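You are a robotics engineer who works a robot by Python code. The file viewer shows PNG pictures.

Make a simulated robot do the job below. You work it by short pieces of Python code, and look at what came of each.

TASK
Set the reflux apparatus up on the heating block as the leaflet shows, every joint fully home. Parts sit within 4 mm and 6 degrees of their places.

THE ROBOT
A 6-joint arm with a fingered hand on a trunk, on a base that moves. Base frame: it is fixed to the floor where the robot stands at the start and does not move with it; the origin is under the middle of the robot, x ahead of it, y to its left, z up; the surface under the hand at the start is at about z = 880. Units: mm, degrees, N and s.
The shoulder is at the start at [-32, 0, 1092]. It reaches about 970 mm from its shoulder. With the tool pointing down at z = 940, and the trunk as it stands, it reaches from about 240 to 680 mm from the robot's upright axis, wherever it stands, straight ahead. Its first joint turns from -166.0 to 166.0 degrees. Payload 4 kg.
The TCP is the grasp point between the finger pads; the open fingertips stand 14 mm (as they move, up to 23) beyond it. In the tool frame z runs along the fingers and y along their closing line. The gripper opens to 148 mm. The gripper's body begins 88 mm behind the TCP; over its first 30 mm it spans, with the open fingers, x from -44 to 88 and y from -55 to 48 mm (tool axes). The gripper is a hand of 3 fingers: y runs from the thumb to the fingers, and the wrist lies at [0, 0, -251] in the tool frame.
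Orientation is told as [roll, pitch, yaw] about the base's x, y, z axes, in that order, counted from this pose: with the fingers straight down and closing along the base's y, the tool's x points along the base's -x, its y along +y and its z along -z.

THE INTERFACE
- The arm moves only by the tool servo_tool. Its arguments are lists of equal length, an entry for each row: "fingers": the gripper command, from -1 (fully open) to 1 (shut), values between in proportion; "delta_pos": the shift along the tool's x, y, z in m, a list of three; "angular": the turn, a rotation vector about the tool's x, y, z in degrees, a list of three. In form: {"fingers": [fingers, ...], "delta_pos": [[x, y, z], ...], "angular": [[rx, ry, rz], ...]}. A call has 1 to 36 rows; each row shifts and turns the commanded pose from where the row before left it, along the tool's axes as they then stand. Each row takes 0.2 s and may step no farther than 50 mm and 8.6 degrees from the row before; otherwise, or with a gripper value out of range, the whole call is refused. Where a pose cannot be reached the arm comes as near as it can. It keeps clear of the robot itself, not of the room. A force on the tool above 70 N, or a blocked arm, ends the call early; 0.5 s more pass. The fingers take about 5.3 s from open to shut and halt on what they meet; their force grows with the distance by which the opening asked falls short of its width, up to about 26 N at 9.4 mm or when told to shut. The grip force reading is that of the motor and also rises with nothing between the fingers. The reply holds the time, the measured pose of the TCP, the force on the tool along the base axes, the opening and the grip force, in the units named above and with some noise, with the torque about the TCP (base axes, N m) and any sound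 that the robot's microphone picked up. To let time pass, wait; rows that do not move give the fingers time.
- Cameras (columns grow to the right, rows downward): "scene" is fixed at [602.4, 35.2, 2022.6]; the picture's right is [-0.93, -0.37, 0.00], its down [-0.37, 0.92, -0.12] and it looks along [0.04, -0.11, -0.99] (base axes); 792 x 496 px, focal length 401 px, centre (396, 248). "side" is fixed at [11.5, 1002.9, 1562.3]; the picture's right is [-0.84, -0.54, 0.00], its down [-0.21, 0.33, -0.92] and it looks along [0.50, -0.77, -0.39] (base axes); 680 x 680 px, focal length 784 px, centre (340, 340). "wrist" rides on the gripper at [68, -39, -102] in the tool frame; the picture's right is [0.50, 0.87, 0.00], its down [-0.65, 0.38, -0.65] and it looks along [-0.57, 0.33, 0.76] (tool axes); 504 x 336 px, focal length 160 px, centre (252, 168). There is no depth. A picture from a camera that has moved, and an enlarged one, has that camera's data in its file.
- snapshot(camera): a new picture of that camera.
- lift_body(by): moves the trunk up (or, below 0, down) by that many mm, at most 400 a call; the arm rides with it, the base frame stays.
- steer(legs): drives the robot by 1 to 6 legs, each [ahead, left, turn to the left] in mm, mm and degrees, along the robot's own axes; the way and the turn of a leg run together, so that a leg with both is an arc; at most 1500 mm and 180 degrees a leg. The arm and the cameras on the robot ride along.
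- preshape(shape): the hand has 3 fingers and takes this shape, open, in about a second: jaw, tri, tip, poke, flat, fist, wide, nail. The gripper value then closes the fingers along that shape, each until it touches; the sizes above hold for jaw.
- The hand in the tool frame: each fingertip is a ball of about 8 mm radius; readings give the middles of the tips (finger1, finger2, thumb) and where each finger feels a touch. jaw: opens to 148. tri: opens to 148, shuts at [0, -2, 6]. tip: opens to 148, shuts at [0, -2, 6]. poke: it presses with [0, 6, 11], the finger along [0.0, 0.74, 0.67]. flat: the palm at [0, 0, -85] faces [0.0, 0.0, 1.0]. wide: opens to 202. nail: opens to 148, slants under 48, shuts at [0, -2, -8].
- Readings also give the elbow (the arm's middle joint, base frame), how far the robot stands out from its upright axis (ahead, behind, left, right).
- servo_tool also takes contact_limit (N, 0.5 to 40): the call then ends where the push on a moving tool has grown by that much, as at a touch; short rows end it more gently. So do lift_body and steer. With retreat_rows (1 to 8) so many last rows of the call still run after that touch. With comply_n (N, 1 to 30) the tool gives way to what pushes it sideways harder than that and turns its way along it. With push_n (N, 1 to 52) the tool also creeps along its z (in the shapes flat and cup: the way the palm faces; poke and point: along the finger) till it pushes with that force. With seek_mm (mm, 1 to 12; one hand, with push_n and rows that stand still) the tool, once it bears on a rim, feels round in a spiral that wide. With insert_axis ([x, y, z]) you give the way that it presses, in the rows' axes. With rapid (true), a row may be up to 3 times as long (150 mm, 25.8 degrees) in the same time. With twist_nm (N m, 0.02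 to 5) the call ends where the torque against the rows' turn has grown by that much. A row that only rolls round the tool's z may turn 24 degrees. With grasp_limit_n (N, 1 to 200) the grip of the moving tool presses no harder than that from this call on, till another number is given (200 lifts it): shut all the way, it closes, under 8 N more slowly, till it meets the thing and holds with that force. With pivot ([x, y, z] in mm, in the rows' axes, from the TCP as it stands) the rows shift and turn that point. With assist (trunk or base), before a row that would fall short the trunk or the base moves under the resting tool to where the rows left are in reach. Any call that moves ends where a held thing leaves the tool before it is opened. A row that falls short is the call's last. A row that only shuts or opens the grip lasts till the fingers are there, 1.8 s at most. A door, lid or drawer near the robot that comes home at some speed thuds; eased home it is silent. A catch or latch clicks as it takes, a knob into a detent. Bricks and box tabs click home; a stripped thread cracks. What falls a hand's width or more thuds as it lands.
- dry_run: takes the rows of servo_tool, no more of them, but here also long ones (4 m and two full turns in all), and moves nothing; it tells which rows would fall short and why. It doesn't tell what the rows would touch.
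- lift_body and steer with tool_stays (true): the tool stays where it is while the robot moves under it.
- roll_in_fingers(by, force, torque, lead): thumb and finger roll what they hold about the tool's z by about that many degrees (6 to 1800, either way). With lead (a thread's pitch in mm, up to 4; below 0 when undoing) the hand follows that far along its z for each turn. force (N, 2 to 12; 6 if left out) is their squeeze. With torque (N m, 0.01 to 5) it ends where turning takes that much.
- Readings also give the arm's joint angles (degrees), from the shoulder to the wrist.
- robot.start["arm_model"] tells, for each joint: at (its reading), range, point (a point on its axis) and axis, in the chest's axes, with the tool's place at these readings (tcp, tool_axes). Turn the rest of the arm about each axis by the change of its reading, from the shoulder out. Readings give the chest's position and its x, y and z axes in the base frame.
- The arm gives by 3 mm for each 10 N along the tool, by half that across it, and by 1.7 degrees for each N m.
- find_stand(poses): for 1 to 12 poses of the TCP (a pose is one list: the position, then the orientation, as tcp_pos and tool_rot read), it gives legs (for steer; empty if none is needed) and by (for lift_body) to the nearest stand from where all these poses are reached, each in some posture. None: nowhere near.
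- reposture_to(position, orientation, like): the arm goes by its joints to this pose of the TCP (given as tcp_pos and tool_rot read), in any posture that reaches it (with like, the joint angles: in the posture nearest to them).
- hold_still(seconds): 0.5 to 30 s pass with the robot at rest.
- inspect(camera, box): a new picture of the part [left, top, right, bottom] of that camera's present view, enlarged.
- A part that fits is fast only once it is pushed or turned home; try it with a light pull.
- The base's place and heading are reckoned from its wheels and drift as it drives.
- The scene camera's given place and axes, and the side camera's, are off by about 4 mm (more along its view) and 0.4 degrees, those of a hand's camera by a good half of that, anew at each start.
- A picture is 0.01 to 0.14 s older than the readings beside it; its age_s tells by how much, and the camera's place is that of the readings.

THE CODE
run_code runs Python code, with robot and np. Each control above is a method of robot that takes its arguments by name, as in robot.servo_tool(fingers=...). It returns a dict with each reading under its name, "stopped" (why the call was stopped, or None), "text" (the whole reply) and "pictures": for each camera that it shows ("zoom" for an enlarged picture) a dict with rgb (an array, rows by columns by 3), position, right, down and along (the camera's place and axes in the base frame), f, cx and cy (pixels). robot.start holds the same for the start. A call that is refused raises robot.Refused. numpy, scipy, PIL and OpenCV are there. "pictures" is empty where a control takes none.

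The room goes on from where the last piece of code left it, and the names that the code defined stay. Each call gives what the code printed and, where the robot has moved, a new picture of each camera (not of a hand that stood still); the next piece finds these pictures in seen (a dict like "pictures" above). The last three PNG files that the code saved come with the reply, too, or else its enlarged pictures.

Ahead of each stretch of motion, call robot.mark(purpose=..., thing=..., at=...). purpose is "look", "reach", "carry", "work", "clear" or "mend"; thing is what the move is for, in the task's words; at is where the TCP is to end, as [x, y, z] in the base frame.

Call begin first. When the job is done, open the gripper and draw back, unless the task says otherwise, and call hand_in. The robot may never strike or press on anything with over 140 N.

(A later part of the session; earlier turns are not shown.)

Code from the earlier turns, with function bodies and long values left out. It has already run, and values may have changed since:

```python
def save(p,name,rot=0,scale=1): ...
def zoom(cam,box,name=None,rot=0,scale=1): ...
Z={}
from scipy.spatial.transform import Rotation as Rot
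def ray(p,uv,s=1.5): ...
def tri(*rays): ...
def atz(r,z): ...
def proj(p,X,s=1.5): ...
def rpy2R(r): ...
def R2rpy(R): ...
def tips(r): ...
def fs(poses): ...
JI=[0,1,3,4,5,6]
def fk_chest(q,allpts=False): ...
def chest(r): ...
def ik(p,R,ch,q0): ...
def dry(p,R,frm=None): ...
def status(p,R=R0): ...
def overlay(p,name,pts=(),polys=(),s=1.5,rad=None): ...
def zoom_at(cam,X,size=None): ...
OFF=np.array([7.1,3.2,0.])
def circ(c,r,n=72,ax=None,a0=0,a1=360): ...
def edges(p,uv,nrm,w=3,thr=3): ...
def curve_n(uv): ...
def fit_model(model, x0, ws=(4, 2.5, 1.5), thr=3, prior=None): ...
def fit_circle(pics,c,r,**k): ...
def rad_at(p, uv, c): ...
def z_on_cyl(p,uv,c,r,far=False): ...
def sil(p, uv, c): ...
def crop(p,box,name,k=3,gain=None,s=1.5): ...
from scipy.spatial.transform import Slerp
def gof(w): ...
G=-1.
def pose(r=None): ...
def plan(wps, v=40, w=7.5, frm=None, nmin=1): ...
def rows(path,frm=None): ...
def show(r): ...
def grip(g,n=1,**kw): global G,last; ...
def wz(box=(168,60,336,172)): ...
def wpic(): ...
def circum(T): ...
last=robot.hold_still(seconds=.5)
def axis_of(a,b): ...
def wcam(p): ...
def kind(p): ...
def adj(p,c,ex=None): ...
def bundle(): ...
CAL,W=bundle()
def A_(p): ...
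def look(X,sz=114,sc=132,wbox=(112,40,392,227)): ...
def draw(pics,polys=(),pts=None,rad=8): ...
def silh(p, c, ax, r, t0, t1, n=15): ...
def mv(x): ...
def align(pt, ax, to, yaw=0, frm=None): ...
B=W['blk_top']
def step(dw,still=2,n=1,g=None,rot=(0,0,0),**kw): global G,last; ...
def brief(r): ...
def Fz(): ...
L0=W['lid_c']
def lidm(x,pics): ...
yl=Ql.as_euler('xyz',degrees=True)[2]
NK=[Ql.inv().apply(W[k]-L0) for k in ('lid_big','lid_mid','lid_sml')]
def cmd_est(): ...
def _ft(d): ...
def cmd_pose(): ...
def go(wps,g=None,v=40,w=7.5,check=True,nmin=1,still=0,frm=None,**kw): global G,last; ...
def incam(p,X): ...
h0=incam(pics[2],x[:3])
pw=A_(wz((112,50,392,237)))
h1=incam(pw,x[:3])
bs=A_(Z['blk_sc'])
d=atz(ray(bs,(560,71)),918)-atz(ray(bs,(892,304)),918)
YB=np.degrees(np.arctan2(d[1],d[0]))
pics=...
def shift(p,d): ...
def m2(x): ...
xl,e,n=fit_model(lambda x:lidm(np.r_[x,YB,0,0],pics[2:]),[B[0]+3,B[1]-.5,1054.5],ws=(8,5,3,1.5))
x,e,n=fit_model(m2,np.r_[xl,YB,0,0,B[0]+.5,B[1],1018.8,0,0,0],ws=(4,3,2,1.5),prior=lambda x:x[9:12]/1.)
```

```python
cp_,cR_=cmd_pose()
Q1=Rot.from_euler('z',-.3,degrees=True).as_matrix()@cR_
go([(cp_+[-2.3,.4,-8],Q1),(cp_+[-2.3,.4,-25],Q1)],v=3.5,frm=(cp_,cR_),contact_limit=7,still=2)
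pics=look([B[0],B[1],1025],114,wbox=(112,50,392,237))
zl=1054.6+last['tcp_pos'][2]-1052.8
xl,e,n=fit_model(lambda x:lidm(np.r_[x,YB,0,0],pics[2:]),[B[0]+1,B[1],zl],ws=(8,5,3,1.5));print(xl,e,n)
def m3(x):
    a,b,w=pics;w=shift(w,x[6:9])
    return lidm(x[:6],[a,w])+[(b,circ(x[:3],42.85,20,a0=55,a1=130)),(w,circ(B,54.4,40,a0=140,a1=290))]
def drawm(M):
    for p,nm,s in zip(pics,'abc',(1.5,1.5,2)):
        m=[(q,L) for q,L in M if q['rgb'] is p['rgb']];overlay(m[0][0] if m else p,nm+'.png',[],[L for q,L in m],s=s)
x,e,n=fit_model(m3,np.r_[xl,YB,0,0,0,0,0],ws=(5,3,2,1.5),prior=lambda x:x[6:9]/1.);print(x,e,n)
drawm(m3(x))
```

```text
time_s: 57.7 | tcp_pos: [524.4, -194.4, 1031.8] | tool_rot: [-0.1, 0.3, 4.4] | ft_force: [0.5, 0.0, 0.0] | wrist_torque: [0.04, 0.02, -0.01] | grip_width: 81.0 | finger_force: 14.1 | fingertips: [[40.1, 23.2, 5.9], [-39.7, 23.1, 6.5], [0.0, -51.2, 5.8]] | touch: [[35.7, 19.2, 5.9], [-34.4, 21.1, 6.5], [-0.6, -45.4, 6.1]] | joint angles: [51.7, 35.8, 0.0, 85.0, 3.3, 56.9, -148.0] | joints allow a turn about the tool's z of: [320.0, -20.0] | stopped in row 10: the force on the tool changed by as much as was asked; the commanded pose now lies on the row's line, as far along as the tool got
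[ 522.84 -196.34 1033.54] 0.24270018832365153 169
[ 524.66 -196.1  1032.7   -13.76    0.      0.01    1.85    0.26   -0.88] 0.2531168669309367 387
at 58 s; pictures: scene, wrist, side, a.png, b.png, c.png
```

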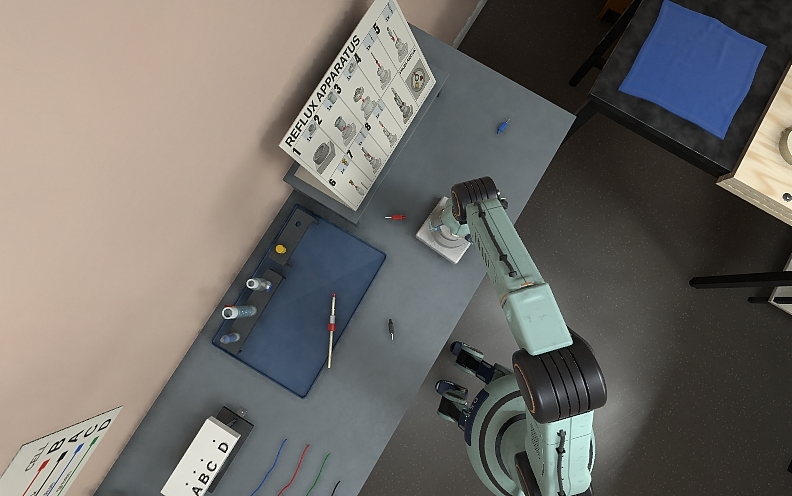

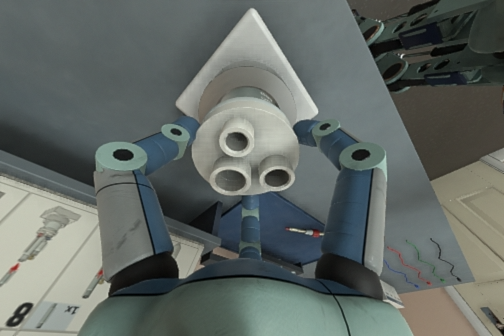

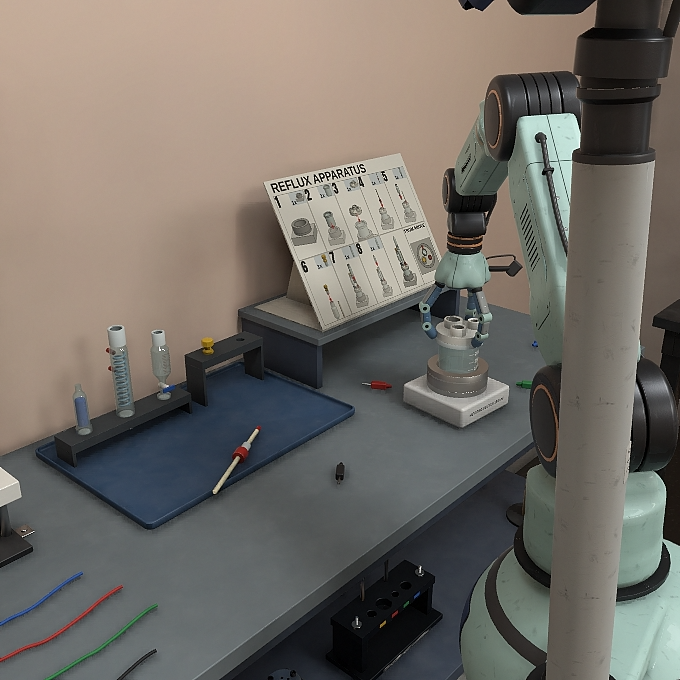

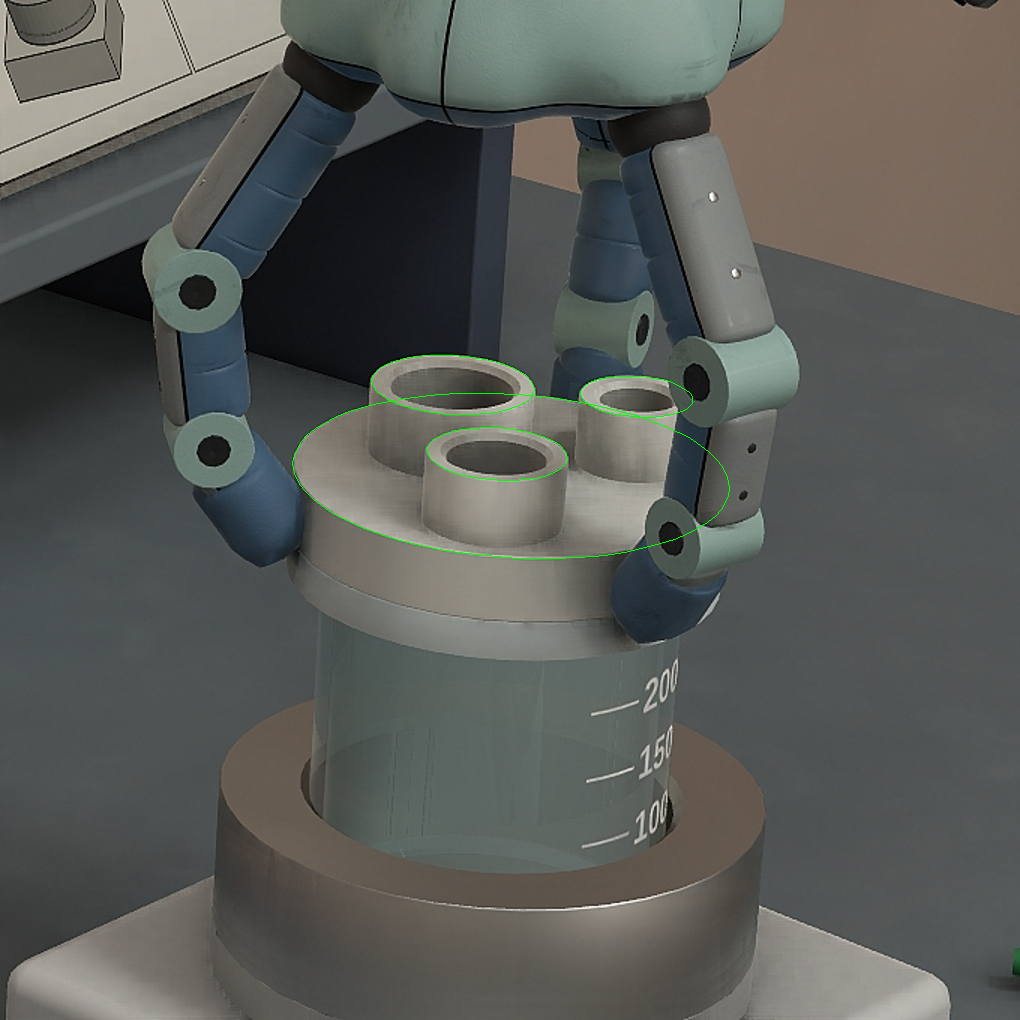

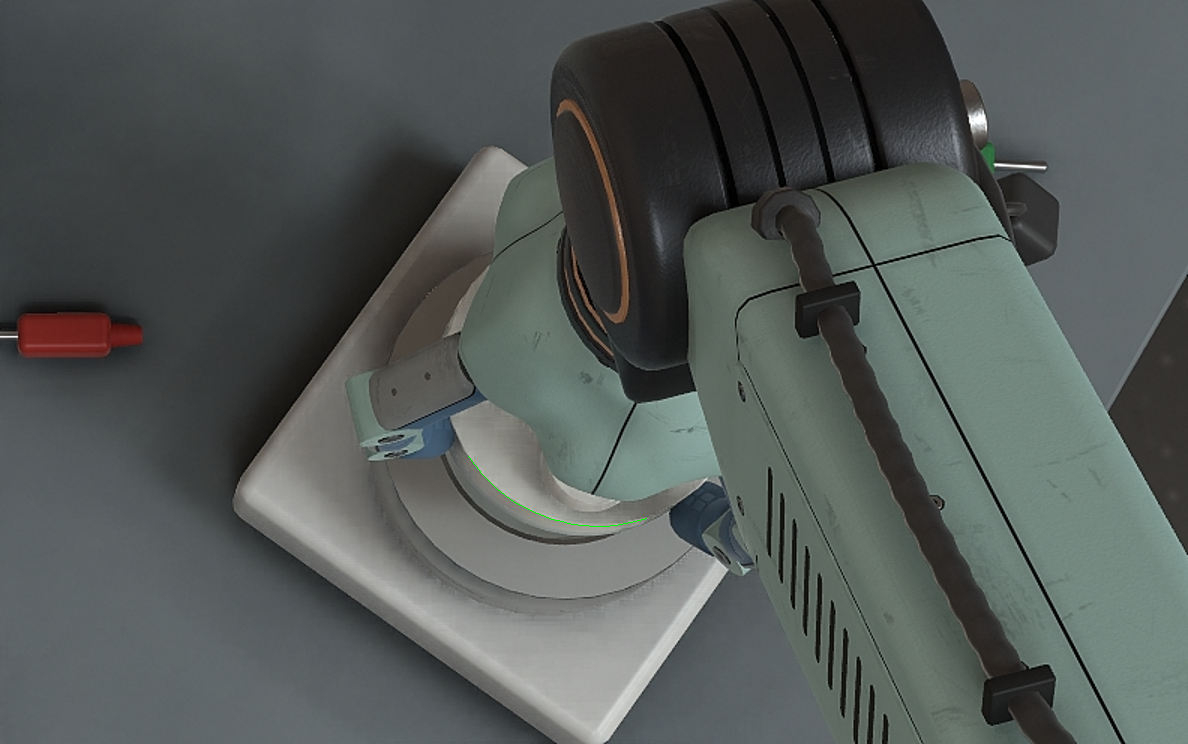

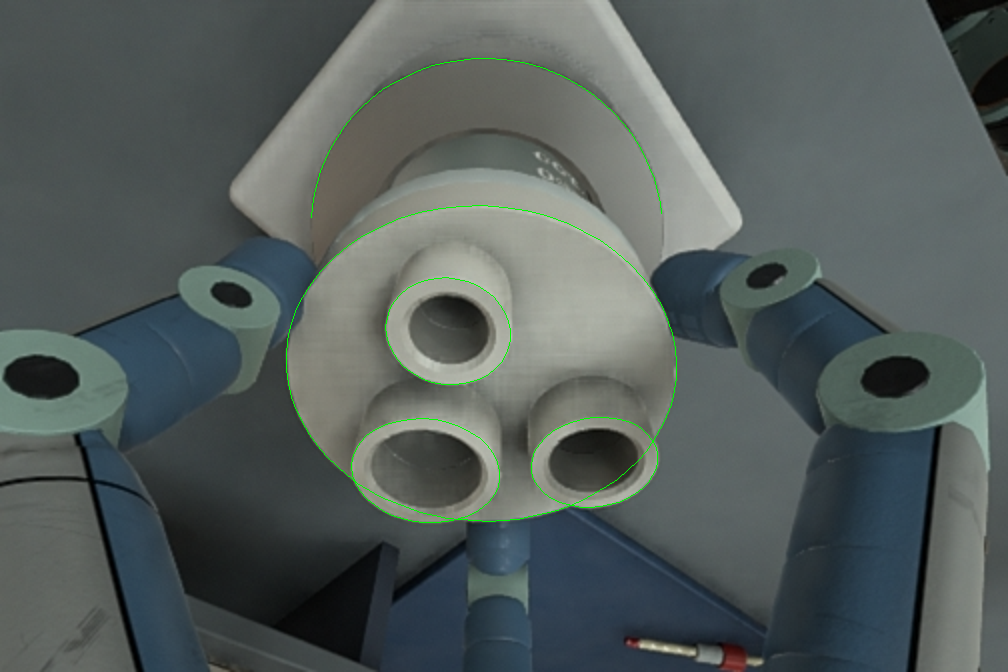

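```python
robot.mark(purpose='work',thing='three-neck lid',at=[B[0],B[1],1030])
grip(1,6,push_n=14)
print(cmd_pose()[0])
tb,te=W['th_bulb'],W['th_end'];tu=(te-tb)/np.linalg.norm(te-tb)
a=A_(zoom_at('side',tb+tu*130+OFF,60));b=A_(zoom_at('scene',tb+tu*135+OFF,80));Z['t_a'],Z['t_b']=a,b
overlay(a,'a.png',[tb+tu*s for s in (84,104,126,172)]);overlay(b,'b.png',[tb+tu*s for s in (84,104,126,172)])
```

```text
time_s: 59.0 | tcp_pos: [524.5, -195.0, 1029.9] | tool_rot: [-0.3, 0.2, 4.4] | ft_force: [0.4, -0.5, 12.1] | mean force: [0.06, -0.11, 9.96] | wrist_torque: [0.03, 0.04, 0.0] | grip_width: 80.9 | finger_force: 14.3 | fingertips: [[39.9, 22.7, 5.1], [-40.3, 22.9, 5.4], [0.0, -51.2, 5.8]] | touch: [[36.2, 20.0, 4.9], [-34.9, 21.2, 4.6], [-0.5, -46.4, 6.3]] | joint angles: [51.7, 35.9, 0.0, 85.2, 3.2, 56.5, -148.0] | joints allow a turn about the tool's z of: [320.0, -20.0]
[ 524.2  -194.57 1024.21]
at 59 s; pictures: scene, wrist, side, a.png, b.png
```

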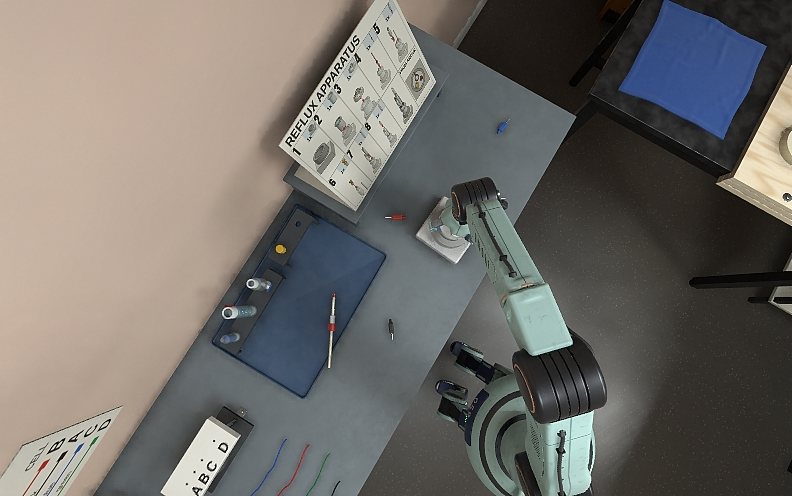

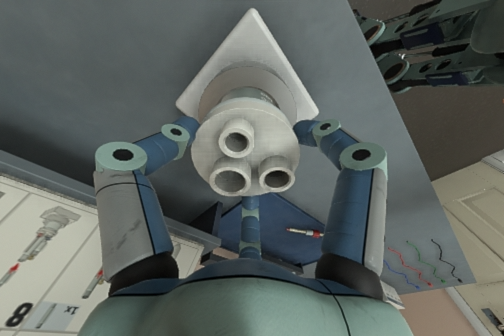

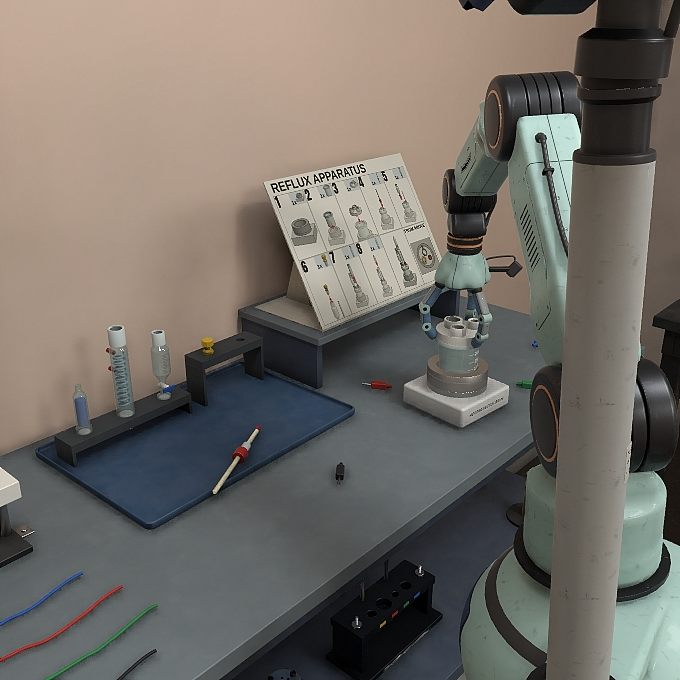

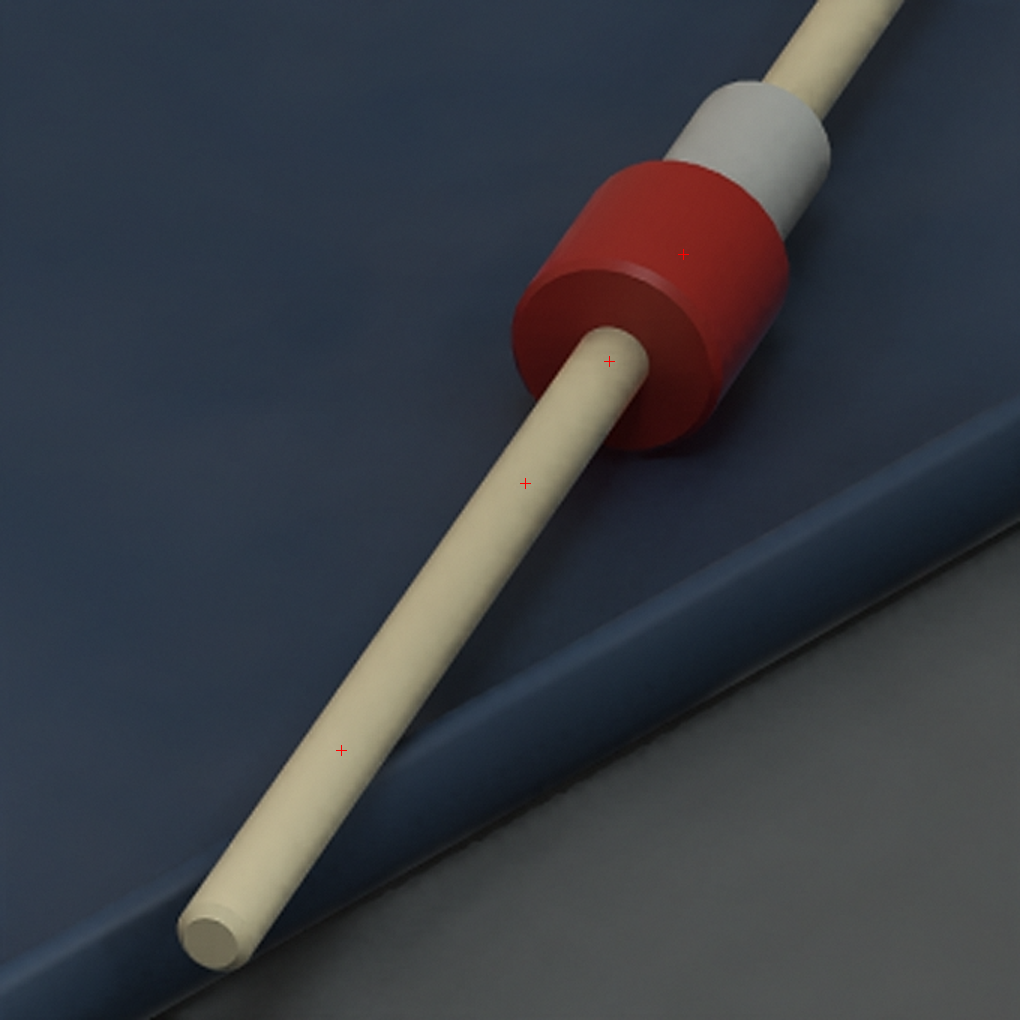

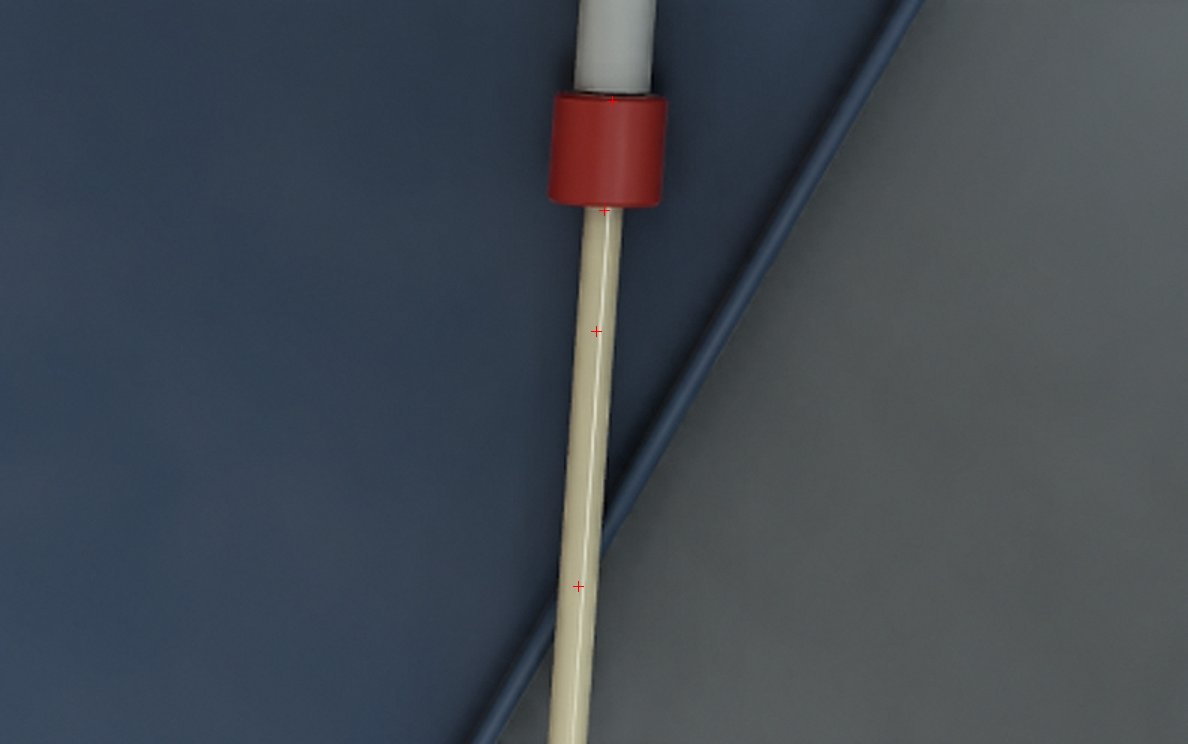

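```python
def sim(wps,frm,q0,v=40,w=7.5,every=2):
    q=np.array(q0,float);path=plan(wps,v,w,frm=frm);mx=0
    for i,(p,R) in enumerate(path):
        q1,e=ik(p,R,chest(last),q);dq=abs(q1-q).max();mx=max(mx,dq);q=q1
        if i%every==0 or i==len(path)-1 or e>1: print(i,np.round(p),np.round(q[JI]),'err',round(e,1),'dq',round(dq,1),'wrist',np.round(p-251*R[:,2]))
    return q
def horiz(psi):
    z=np.array([np.cos(np.radians(psi)),np.sin(np.radians(psi)),0]);x=np.array([0,0,1.]);return np.array([x,np.cross(z,x),z]).T
zt=np.array([0,0,-1.]);zt-=tu*(zt@tu);zt/=np.linalg.norm(zt)
Rt=np.array([tu,np.cross(zt,tu),zt]).T@Rot.from_euler('x',7,degrees=True).as_matrix()
print(R2rpy(Rt),Rt[:,1])
pt=tb+tu*131-Rt@np.array([0,-5,6]);print(pt,[pt+Rt@np.array(t) for t in ([18,10.5,6],[-18,10.5,6],[0,-21,6])])
LID=np.array([524.66,-196.1,1032.7]);YL=-13.76
def necks(): return [LID+Rot.from_euler('z',YL,degrees=True).apply(d) for d in NK]
NB,NM,NS=necks();print(NB,NM,NS)
q,e=ik(pt,Rt,chest(last),[4,50,0,75,0,55,-20]);print(q,e)
for psi in (-20,):
    Rh=horiz(psi);ph=NS+[0,0,131+15]-Rh@np.array([0,-5,6])
    sl=Slerp([0,1],Rot.from_matrix([Rt,Rh]))
    q2=sim([(pt+[0,0,50],Rt),([660,60,1130],sl(.45).as_matrix()),(ph+[15,30,25],sl(.97).as_matrix()),(ph,Rh)],(pt,Rt),q,v=30,w=6.5)
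    sim([(ph-[0,0,100],Rh)],(ph,Rh),q2)
```

```text
[ -7.     0.68 -70.68] [ 0.94  0.33 -0.12]
[719.86 214.88 903.32] [array([723.03, 235.15, 896.3 ]), array([734.94, 201.18, 895.87]), array([699.49, 207.78, 899.92])]
[ 540.05 -200.28 1046.91] [ 517.25 -171.95 1046.9 ] [ 506.83 -214.5  1046.9 ]
[  2.7   47.22   0.    85.    -2.33  50.67 -20.66] 2.4772534113323194e-13
0 [720. 215. 916.] [  3.  46.  85.  -2.  52. -21.] err 0.0 dq 1.3 wrist [ 750.  222. 1165.]
2 [720. 214. 966.] [  4.  40.  87.   0.  54. -21.] err 0.0 dq 3.4 wrist [ 741.  213. 1217.]
4 [ 714.  199. 1009.] [  9.  32.  94.  10.  49. -24.] err 0.0 dq 5.1 wrist [ 702.  170. 1258.]
6 [ 704.  171. 1047.] [ 15.  25. 101.  22.  45. -30.] err 0.0 dq 6.3 wrist [ 655.  120. 1288.]
8 [ 690.  134. 1081.] [ 23.  20. 107.  36.  43. -40.] err 0.0 dq 7.3 wrist [ 603.   68. 1307.]
10 [ 675.   94. 1109.] [ 32.  16. 111.  51.  44. -50.] err 0.0 dq 7.4 wrist [ 550.   21. 1314.]
12 [ 659.   57. 1132.] [ 40.  14. 116.  65.  46. -59.] err 0.0 dq 7.0 wrist [ 499.  -15. 1312.]
14 [ 640.   20. 1153.] [ 47.  13. 120.  78.  51. -65.] err 0.0 dq 5.8 wrist [ 449.  -42. 1303.]
16 [ 616.  -19. 1173.] [ 55.  12. 123.  88.  56. -69.] err 0.0 dq 4.7 wrist [ 400.  -65. 1292.]
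18 [ 590.  -61. 1191.] [ 61.  13. 125.  96.  62. -70.] err 0.0 dq 4.0 wrist [ 356.  -83. 1279.]
20 [ 563. -104. 1205.] [ 67.  15. 127. 104.  68. -69.] err 0.0 dq 3.8 wrist [ 319.  -97. 1263.]
22 [ 537. -148. 1215.] [ 72.  18. 128. 111.  72. -67.] err 0.0 dq 4.0 wrist [ 291. -107. 1244.]
24 [ 513. -190. 1217.] [ 74.  21. 128. 120.  76. -64.] err 0.0 dq 4.1 wrist [ 273. -116. 1224.]
26 [ 499. -217. 1193.] [ 76.  26. 126. 122.  78. -66.] err 0.0 dq 2.0 wrist [ 264. -131. 1193.]
0 [ 499. -217. 1177.] [ 76.  29. 126. 123.  80. -68.] err 0.0 dq 2.3 wrist [ 264. -131. 1177.]
2 [ 499. -217. 1109.] [ 75.  39. 125. 124.  85. -76.] err 0.0 dq 5.2 wrist [ 264. -131. 1109.]
3 [ 499. -217. 1093.] [ 75.  41. 125. 125.  86. -77.] err 0.0 dq 2.5 wrist [ 264. -131. 1093.]
at 59 s; pictures: none, as the robot has not moved
```

```python
robot.mark(purpose='clear',thing='three-neck lid',at=[B[0],B[1],1075])
step([0,0,5],still=0)
grip(gof(98))
assert last['grip_width']>90
cp_,cR_=cmd_pose()
robot.mark(purpose='reach',thing='thermometer',at=pt.tolist())
sl=Slerp([0,1],Rot.from_matrix([cR_,Rt]))
go([(cp_+[0,0,45],cR_),([585,-70,1080],sl(.35).as_matrix()),(pt+[-3,-20,80],sl(.97).as_matrix()),(pt-Rt[:,2]*22,Rt)],frm=(cp_,cR_),v=35,g=lambda i,n: gof(98) if i<3 else gof(29))
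pics=look(pt+[0,0,5],90,100,wbox=(168,80,336,192))
def thm(p,c,ax):  # c: bulb tip
    return silh(p,c,ax,3.65,14,58)+silh(p,c,ax,3.65,108,198)+silh(p,c,ax,10.3,85,101,8)+silh(p,c,ax,6.9,64,80,8)
draw(pics,lambda p:thm(p,tb,tu))
```

```text
59.7 [524.9, -195.4, 1031.5] [-0.2, 0.3, 4.4] F [0.2, -0.5, 2.9] M [0.05, 0.03, 0.0] w 81.0 14.3 []
time_s: 61.6 | tcp_pos: [524.9, -195.4, 1031.5] | tool_rot: [-0.2, 0.3, 4.4] | ft_force: [0.2, 0.0, -0.2] | mean force: [0.1, -0.19, 0.35] | wrist_torque: [0.01, -0.02, 0.02] | grip_width: 97.6 | finger_force: 0.1 | fingertips: [[49.1, 29.0, 5.7], [-48.7, 28.8, 5.4], [0.3, -56.7, 5.5]] | joint angles: [51.7, 35.8, 0.0, 85.1, 3.2, 56.8, -148.0] | joints allow a turn about the tool's z of: [320.0, -20.0]
time_s: 65.7 | tcp_pos: [724.7, 216.1, 925.0] | tool_rot: [-7.1, 0.9, -70.5] | ft_force: [0.5, 0.4, -0.2] | wrist_torque: [0.03, 0.0, 0.0] | grip_width: 29.4 | finger_force: 0.0 | fingertips: [[18.4, 11.1, 5.8], [-19.3, 11.1, 6.2], [0.1, -22.0, 5.7]] | joint angles: [2.6, 45.5, 0.0, 83.9, -2.1, 53.6, -20.8] | joints allow a turn about the tool's z of: [190.0, -150.0]
at 66 s; pictures: scene, wrist, side, a.png, b.png, c.png
```

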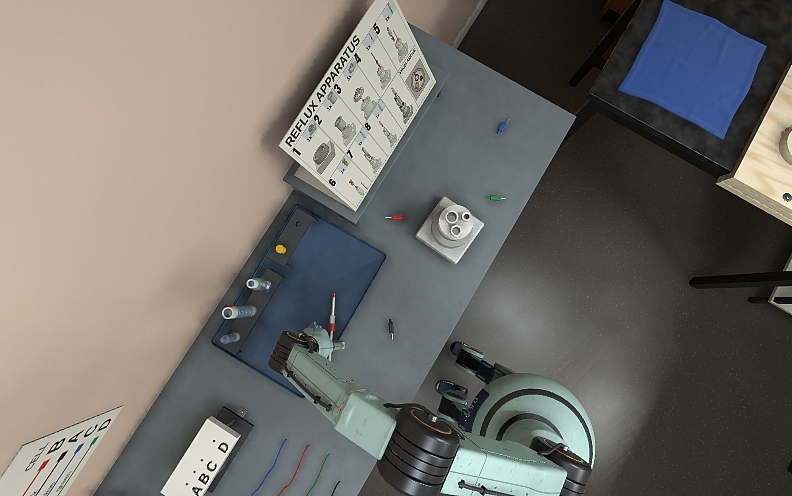

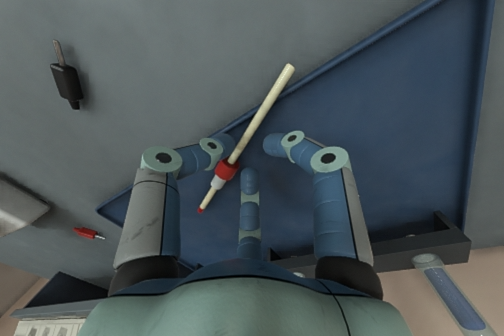

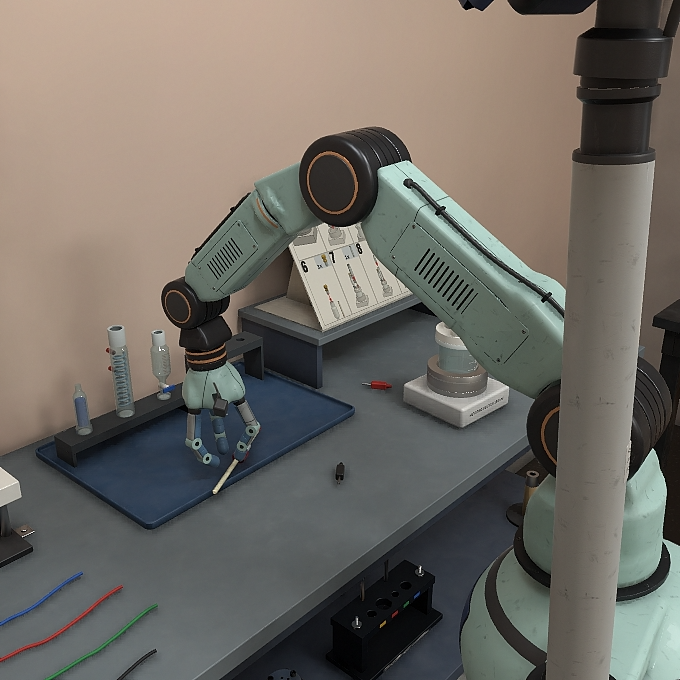

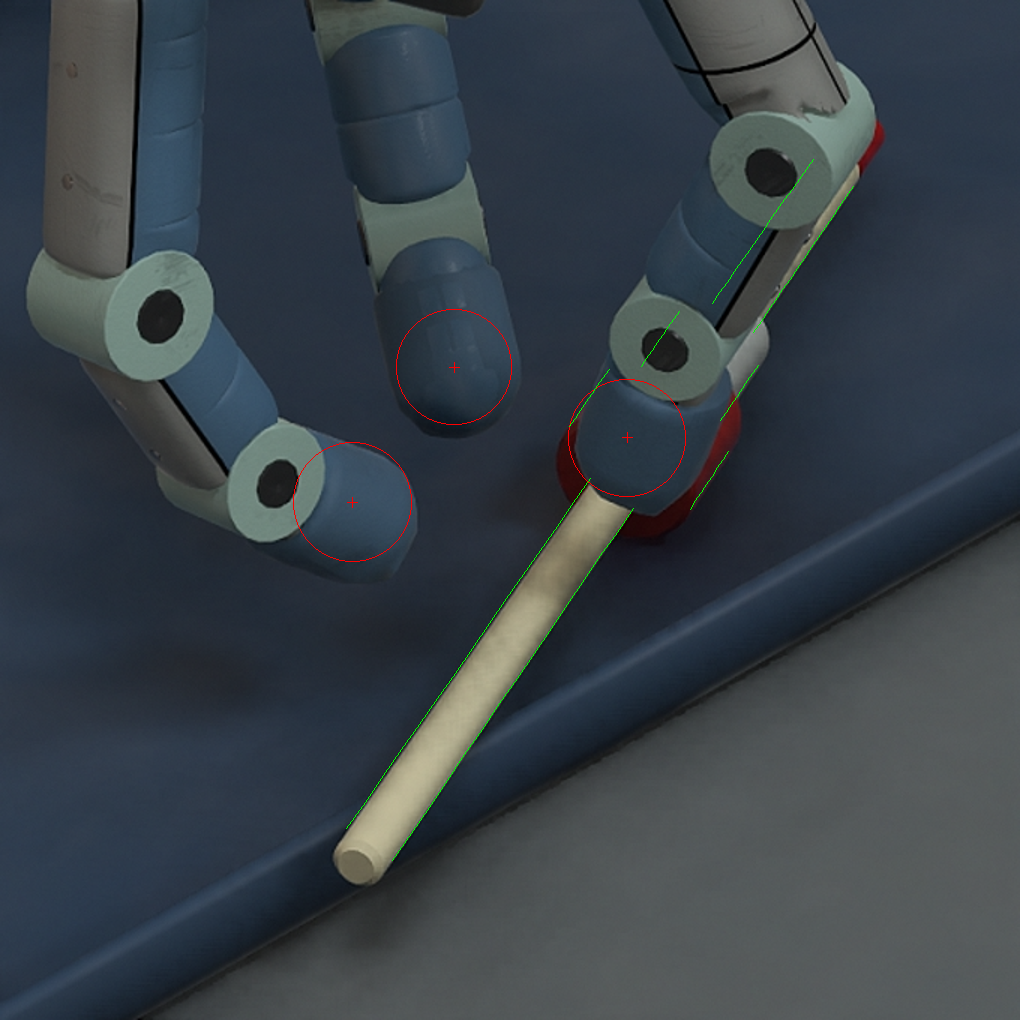

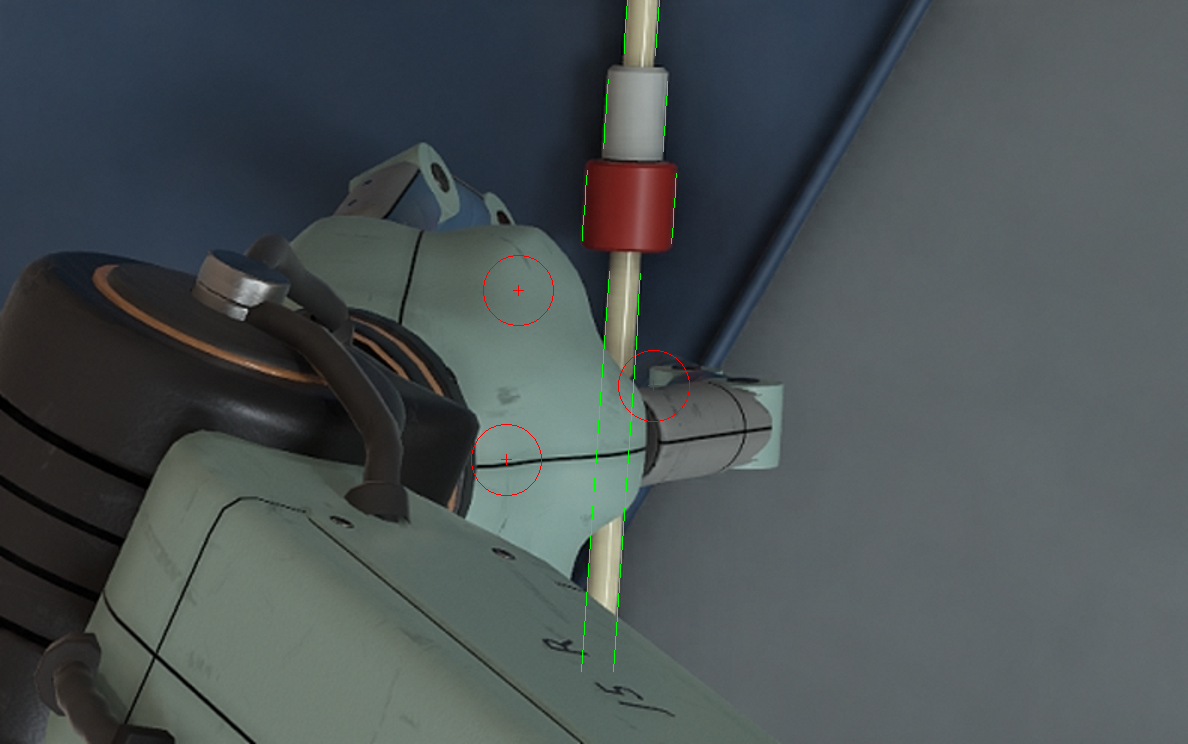

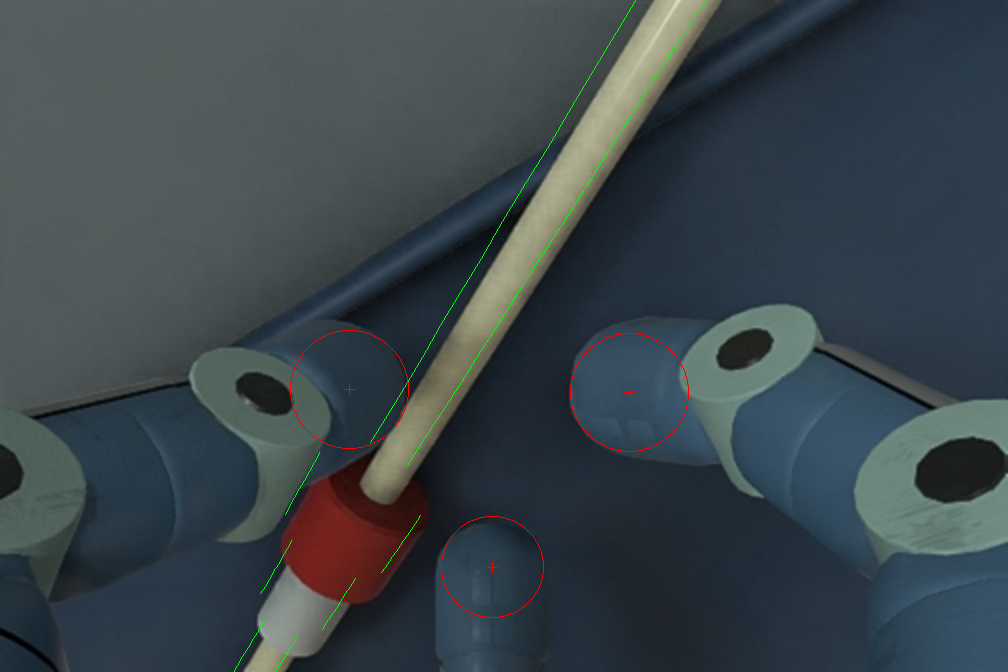

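```python
go([(pt,Rt)],v=5,g=gof(26),contact_limit=4)
pics=look(pt+[0,0,5],90,100,wbox=(168,80,336,192));draw(pics,lambda p:thm(p,tb,tu))
if not last['stopped'] and not any(t for t in last.get('touch',[]) or []):
    grip(1,2,grasp_limit_n=10)
    pics=look(pt+[0,0,5],90,100,wbox=(168,80,336,192));draw(pics,lambda p:thm(p,tb,tu))
```

```text
time_s: 67.6 | tcp_pos: [721.3, 214.8, 906.8] | tool_rot: [-7.1, 0.9, -70.5] | ft_force: [-0.5, -0.5, 1.2] | wrist_torque: [0.01, 0.05, 0.03] | grip_width: 25.7 | finger_force: 0.0 | fingertips: [[17.7, 9.4, 5.2], [-17.9, 9.4, 6.1], [-0.5, -19.8, 5.4]] | touch: [-, -, [-4.6, -21.6, 15.1]] | joint angles: [2.7, 47.0, 0.0, 84.7, -2.2, 51.3, -20.9] | joints allow a turn about the tool's z of: [190.0, -150.0] | stopped in row 6: the force on the tool changed by as much as was asked; the commanded pose now lies on the row's line, as far along as the tool got
at 68 s; pictures: scene, wrist, side, a.png, b.png, c.png
```

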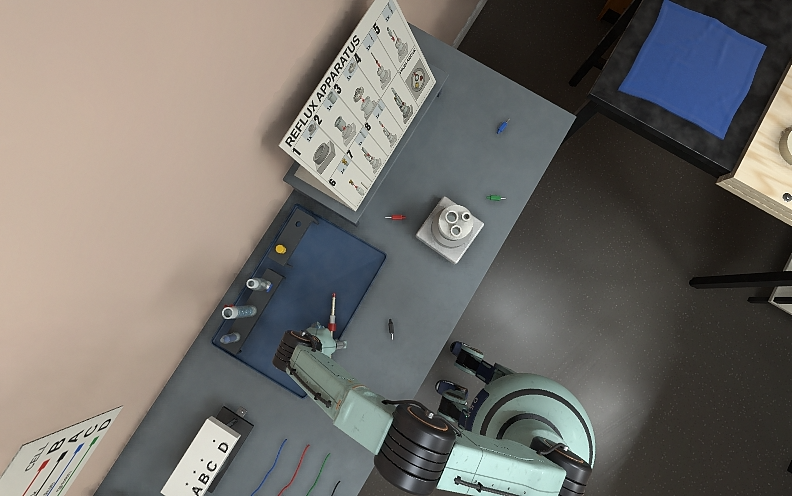

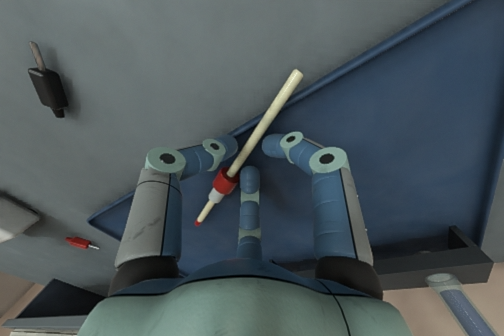

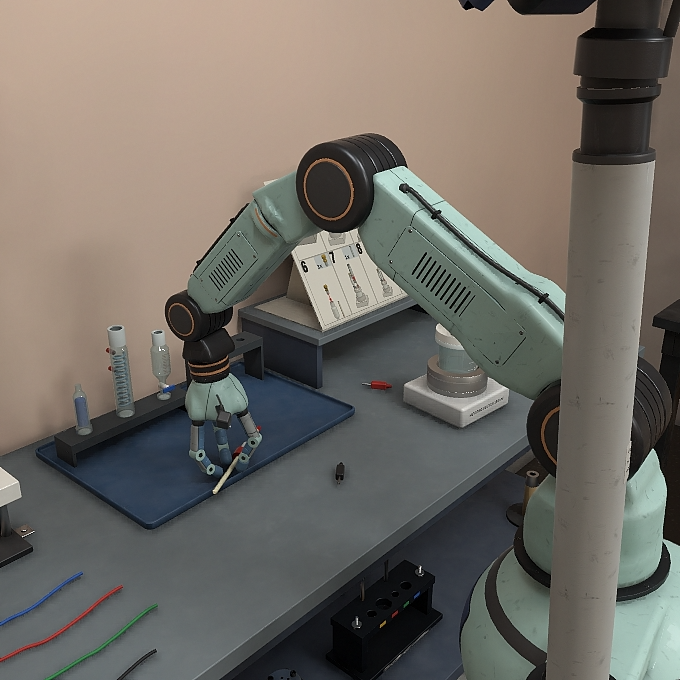

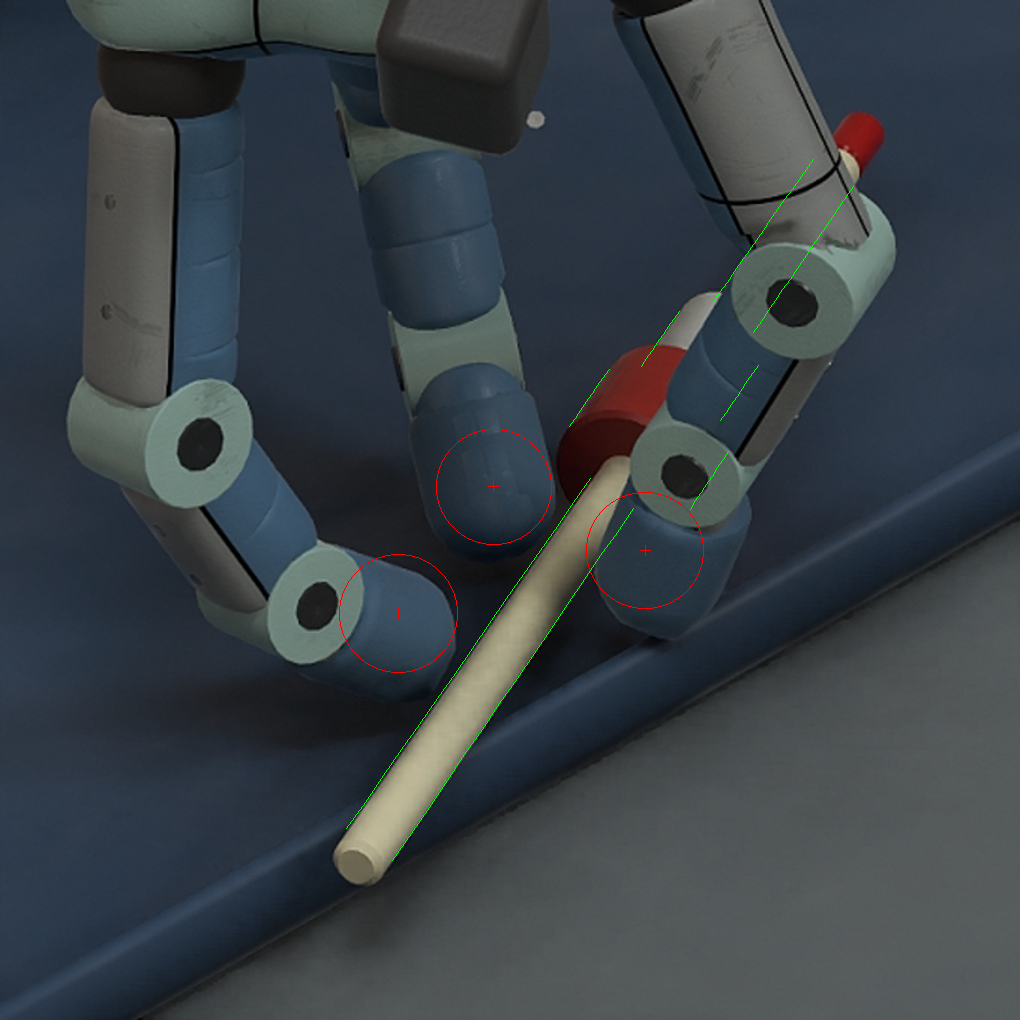

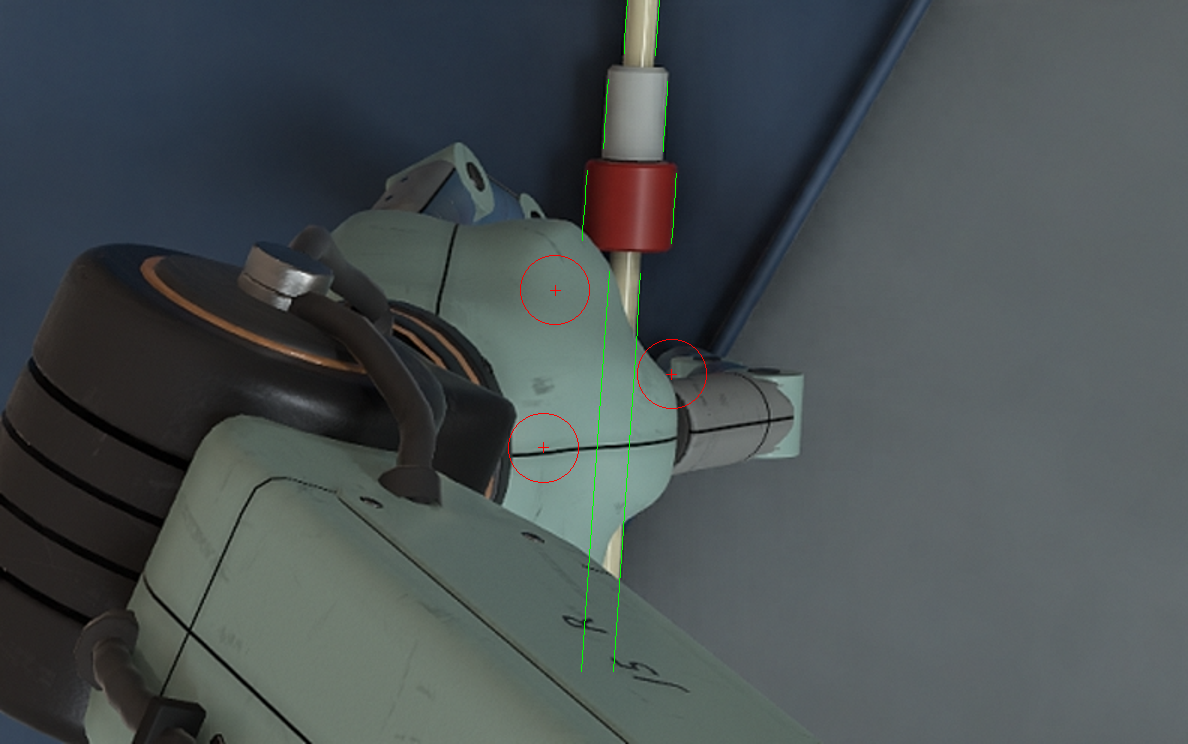

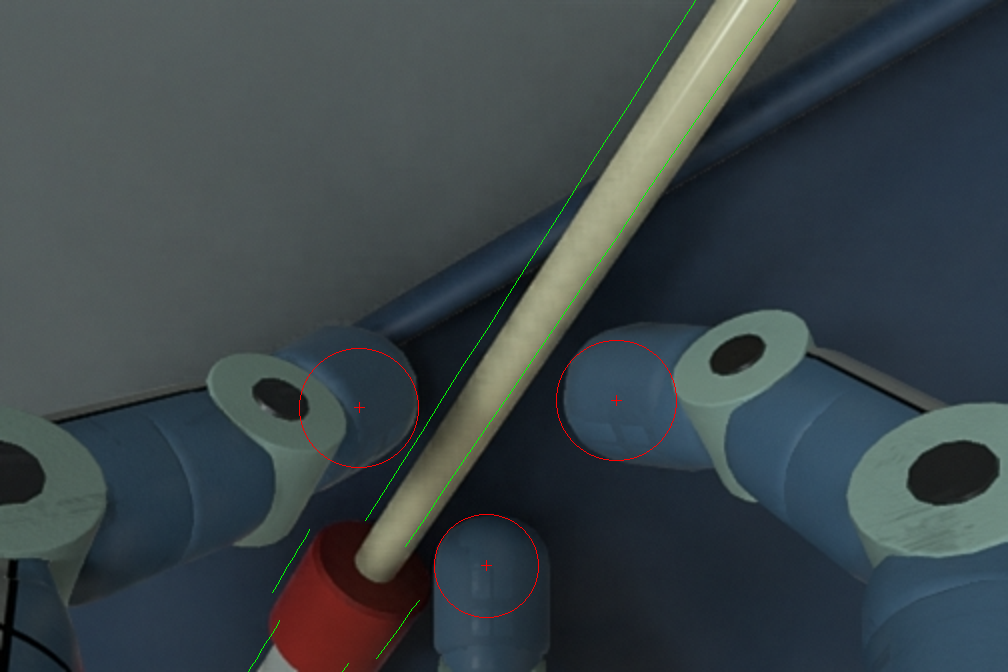

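```python
cp_,cR_=cmd_pose();print(cp_)
Rt2=Rt@Rot.from_euler('x',-2,degrees=True).as_matrix()
pt2=tb+tu*129-Rt2@np.array([0,-4.8,6.3]);print(pt2)
grip(gof(18))
go([(pt2,Rt2)],v=1.5,contact_limit=3)
pics=look(pt+[0,0,5],90,100,wbox=(168,80,336,192));draw(pics,lambda p:thm(p,tb,tu))
print(last.get('touch'))
```

```text
[720.68 215.16 905.71]
[720.19 212.87 903.81]
time_s: 68.7 | tcp_pos: [719.7, 215.3, 907.3] | tool_rot: [-7.0, 0.9, -70.5] | ft_force: [0.7, -0.4, 3.4] | mean force: [0.1, 0.19, 2.26] | wrist_torque: [-0.02, 0.03, 0.02] | grip_width: 16.2 | finger_force: 4.9 | fingertips: [[6.3, 4.2, 2.0], [-5.9, 4.1, 2.8], [-0.8, -9.3, 2.1]] | touch: [-, -, [-0.3, -5.1, 6.7]] | joint angles: [2.7, 46.9, 0.0, 84.7, -2.1, 51.3, -20.9] | joints allow a turn about the tool's z of: [190.0, -150.0]
time_s: 69.5 | tcp_pos: [720.7, 213.9, 905.7] | tool_rot: [-6.3, 0.9, -70.6] | ft_force: [2.3, 0.8, 0.8] | wrist_torque: [-0.02, -0.02, 0.01] | grip_width: 17.7 | finger_force: 0.1 | fingertips: [[14.0, 7.7, 6.2], [-14.7, 8.8, 6.3], [0.8, -16.1, 6.0]] | touch: [-, -, [4.7, -18.1, 13.5]] | joint angles: [2.9, 46.6, 0.0, 85.6, -1.8, 50.0, -21.3] | joints allow a turn about the tool's z of: [190.0, -150.0] | stopped in row 2: the held thing left the tool; the commanded pose is now the measured one
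[None, None, [4.7, -18.1, 13.5]]
at 69 s; pictures: scene, wrist, side, a.png, b.png, c.png
```

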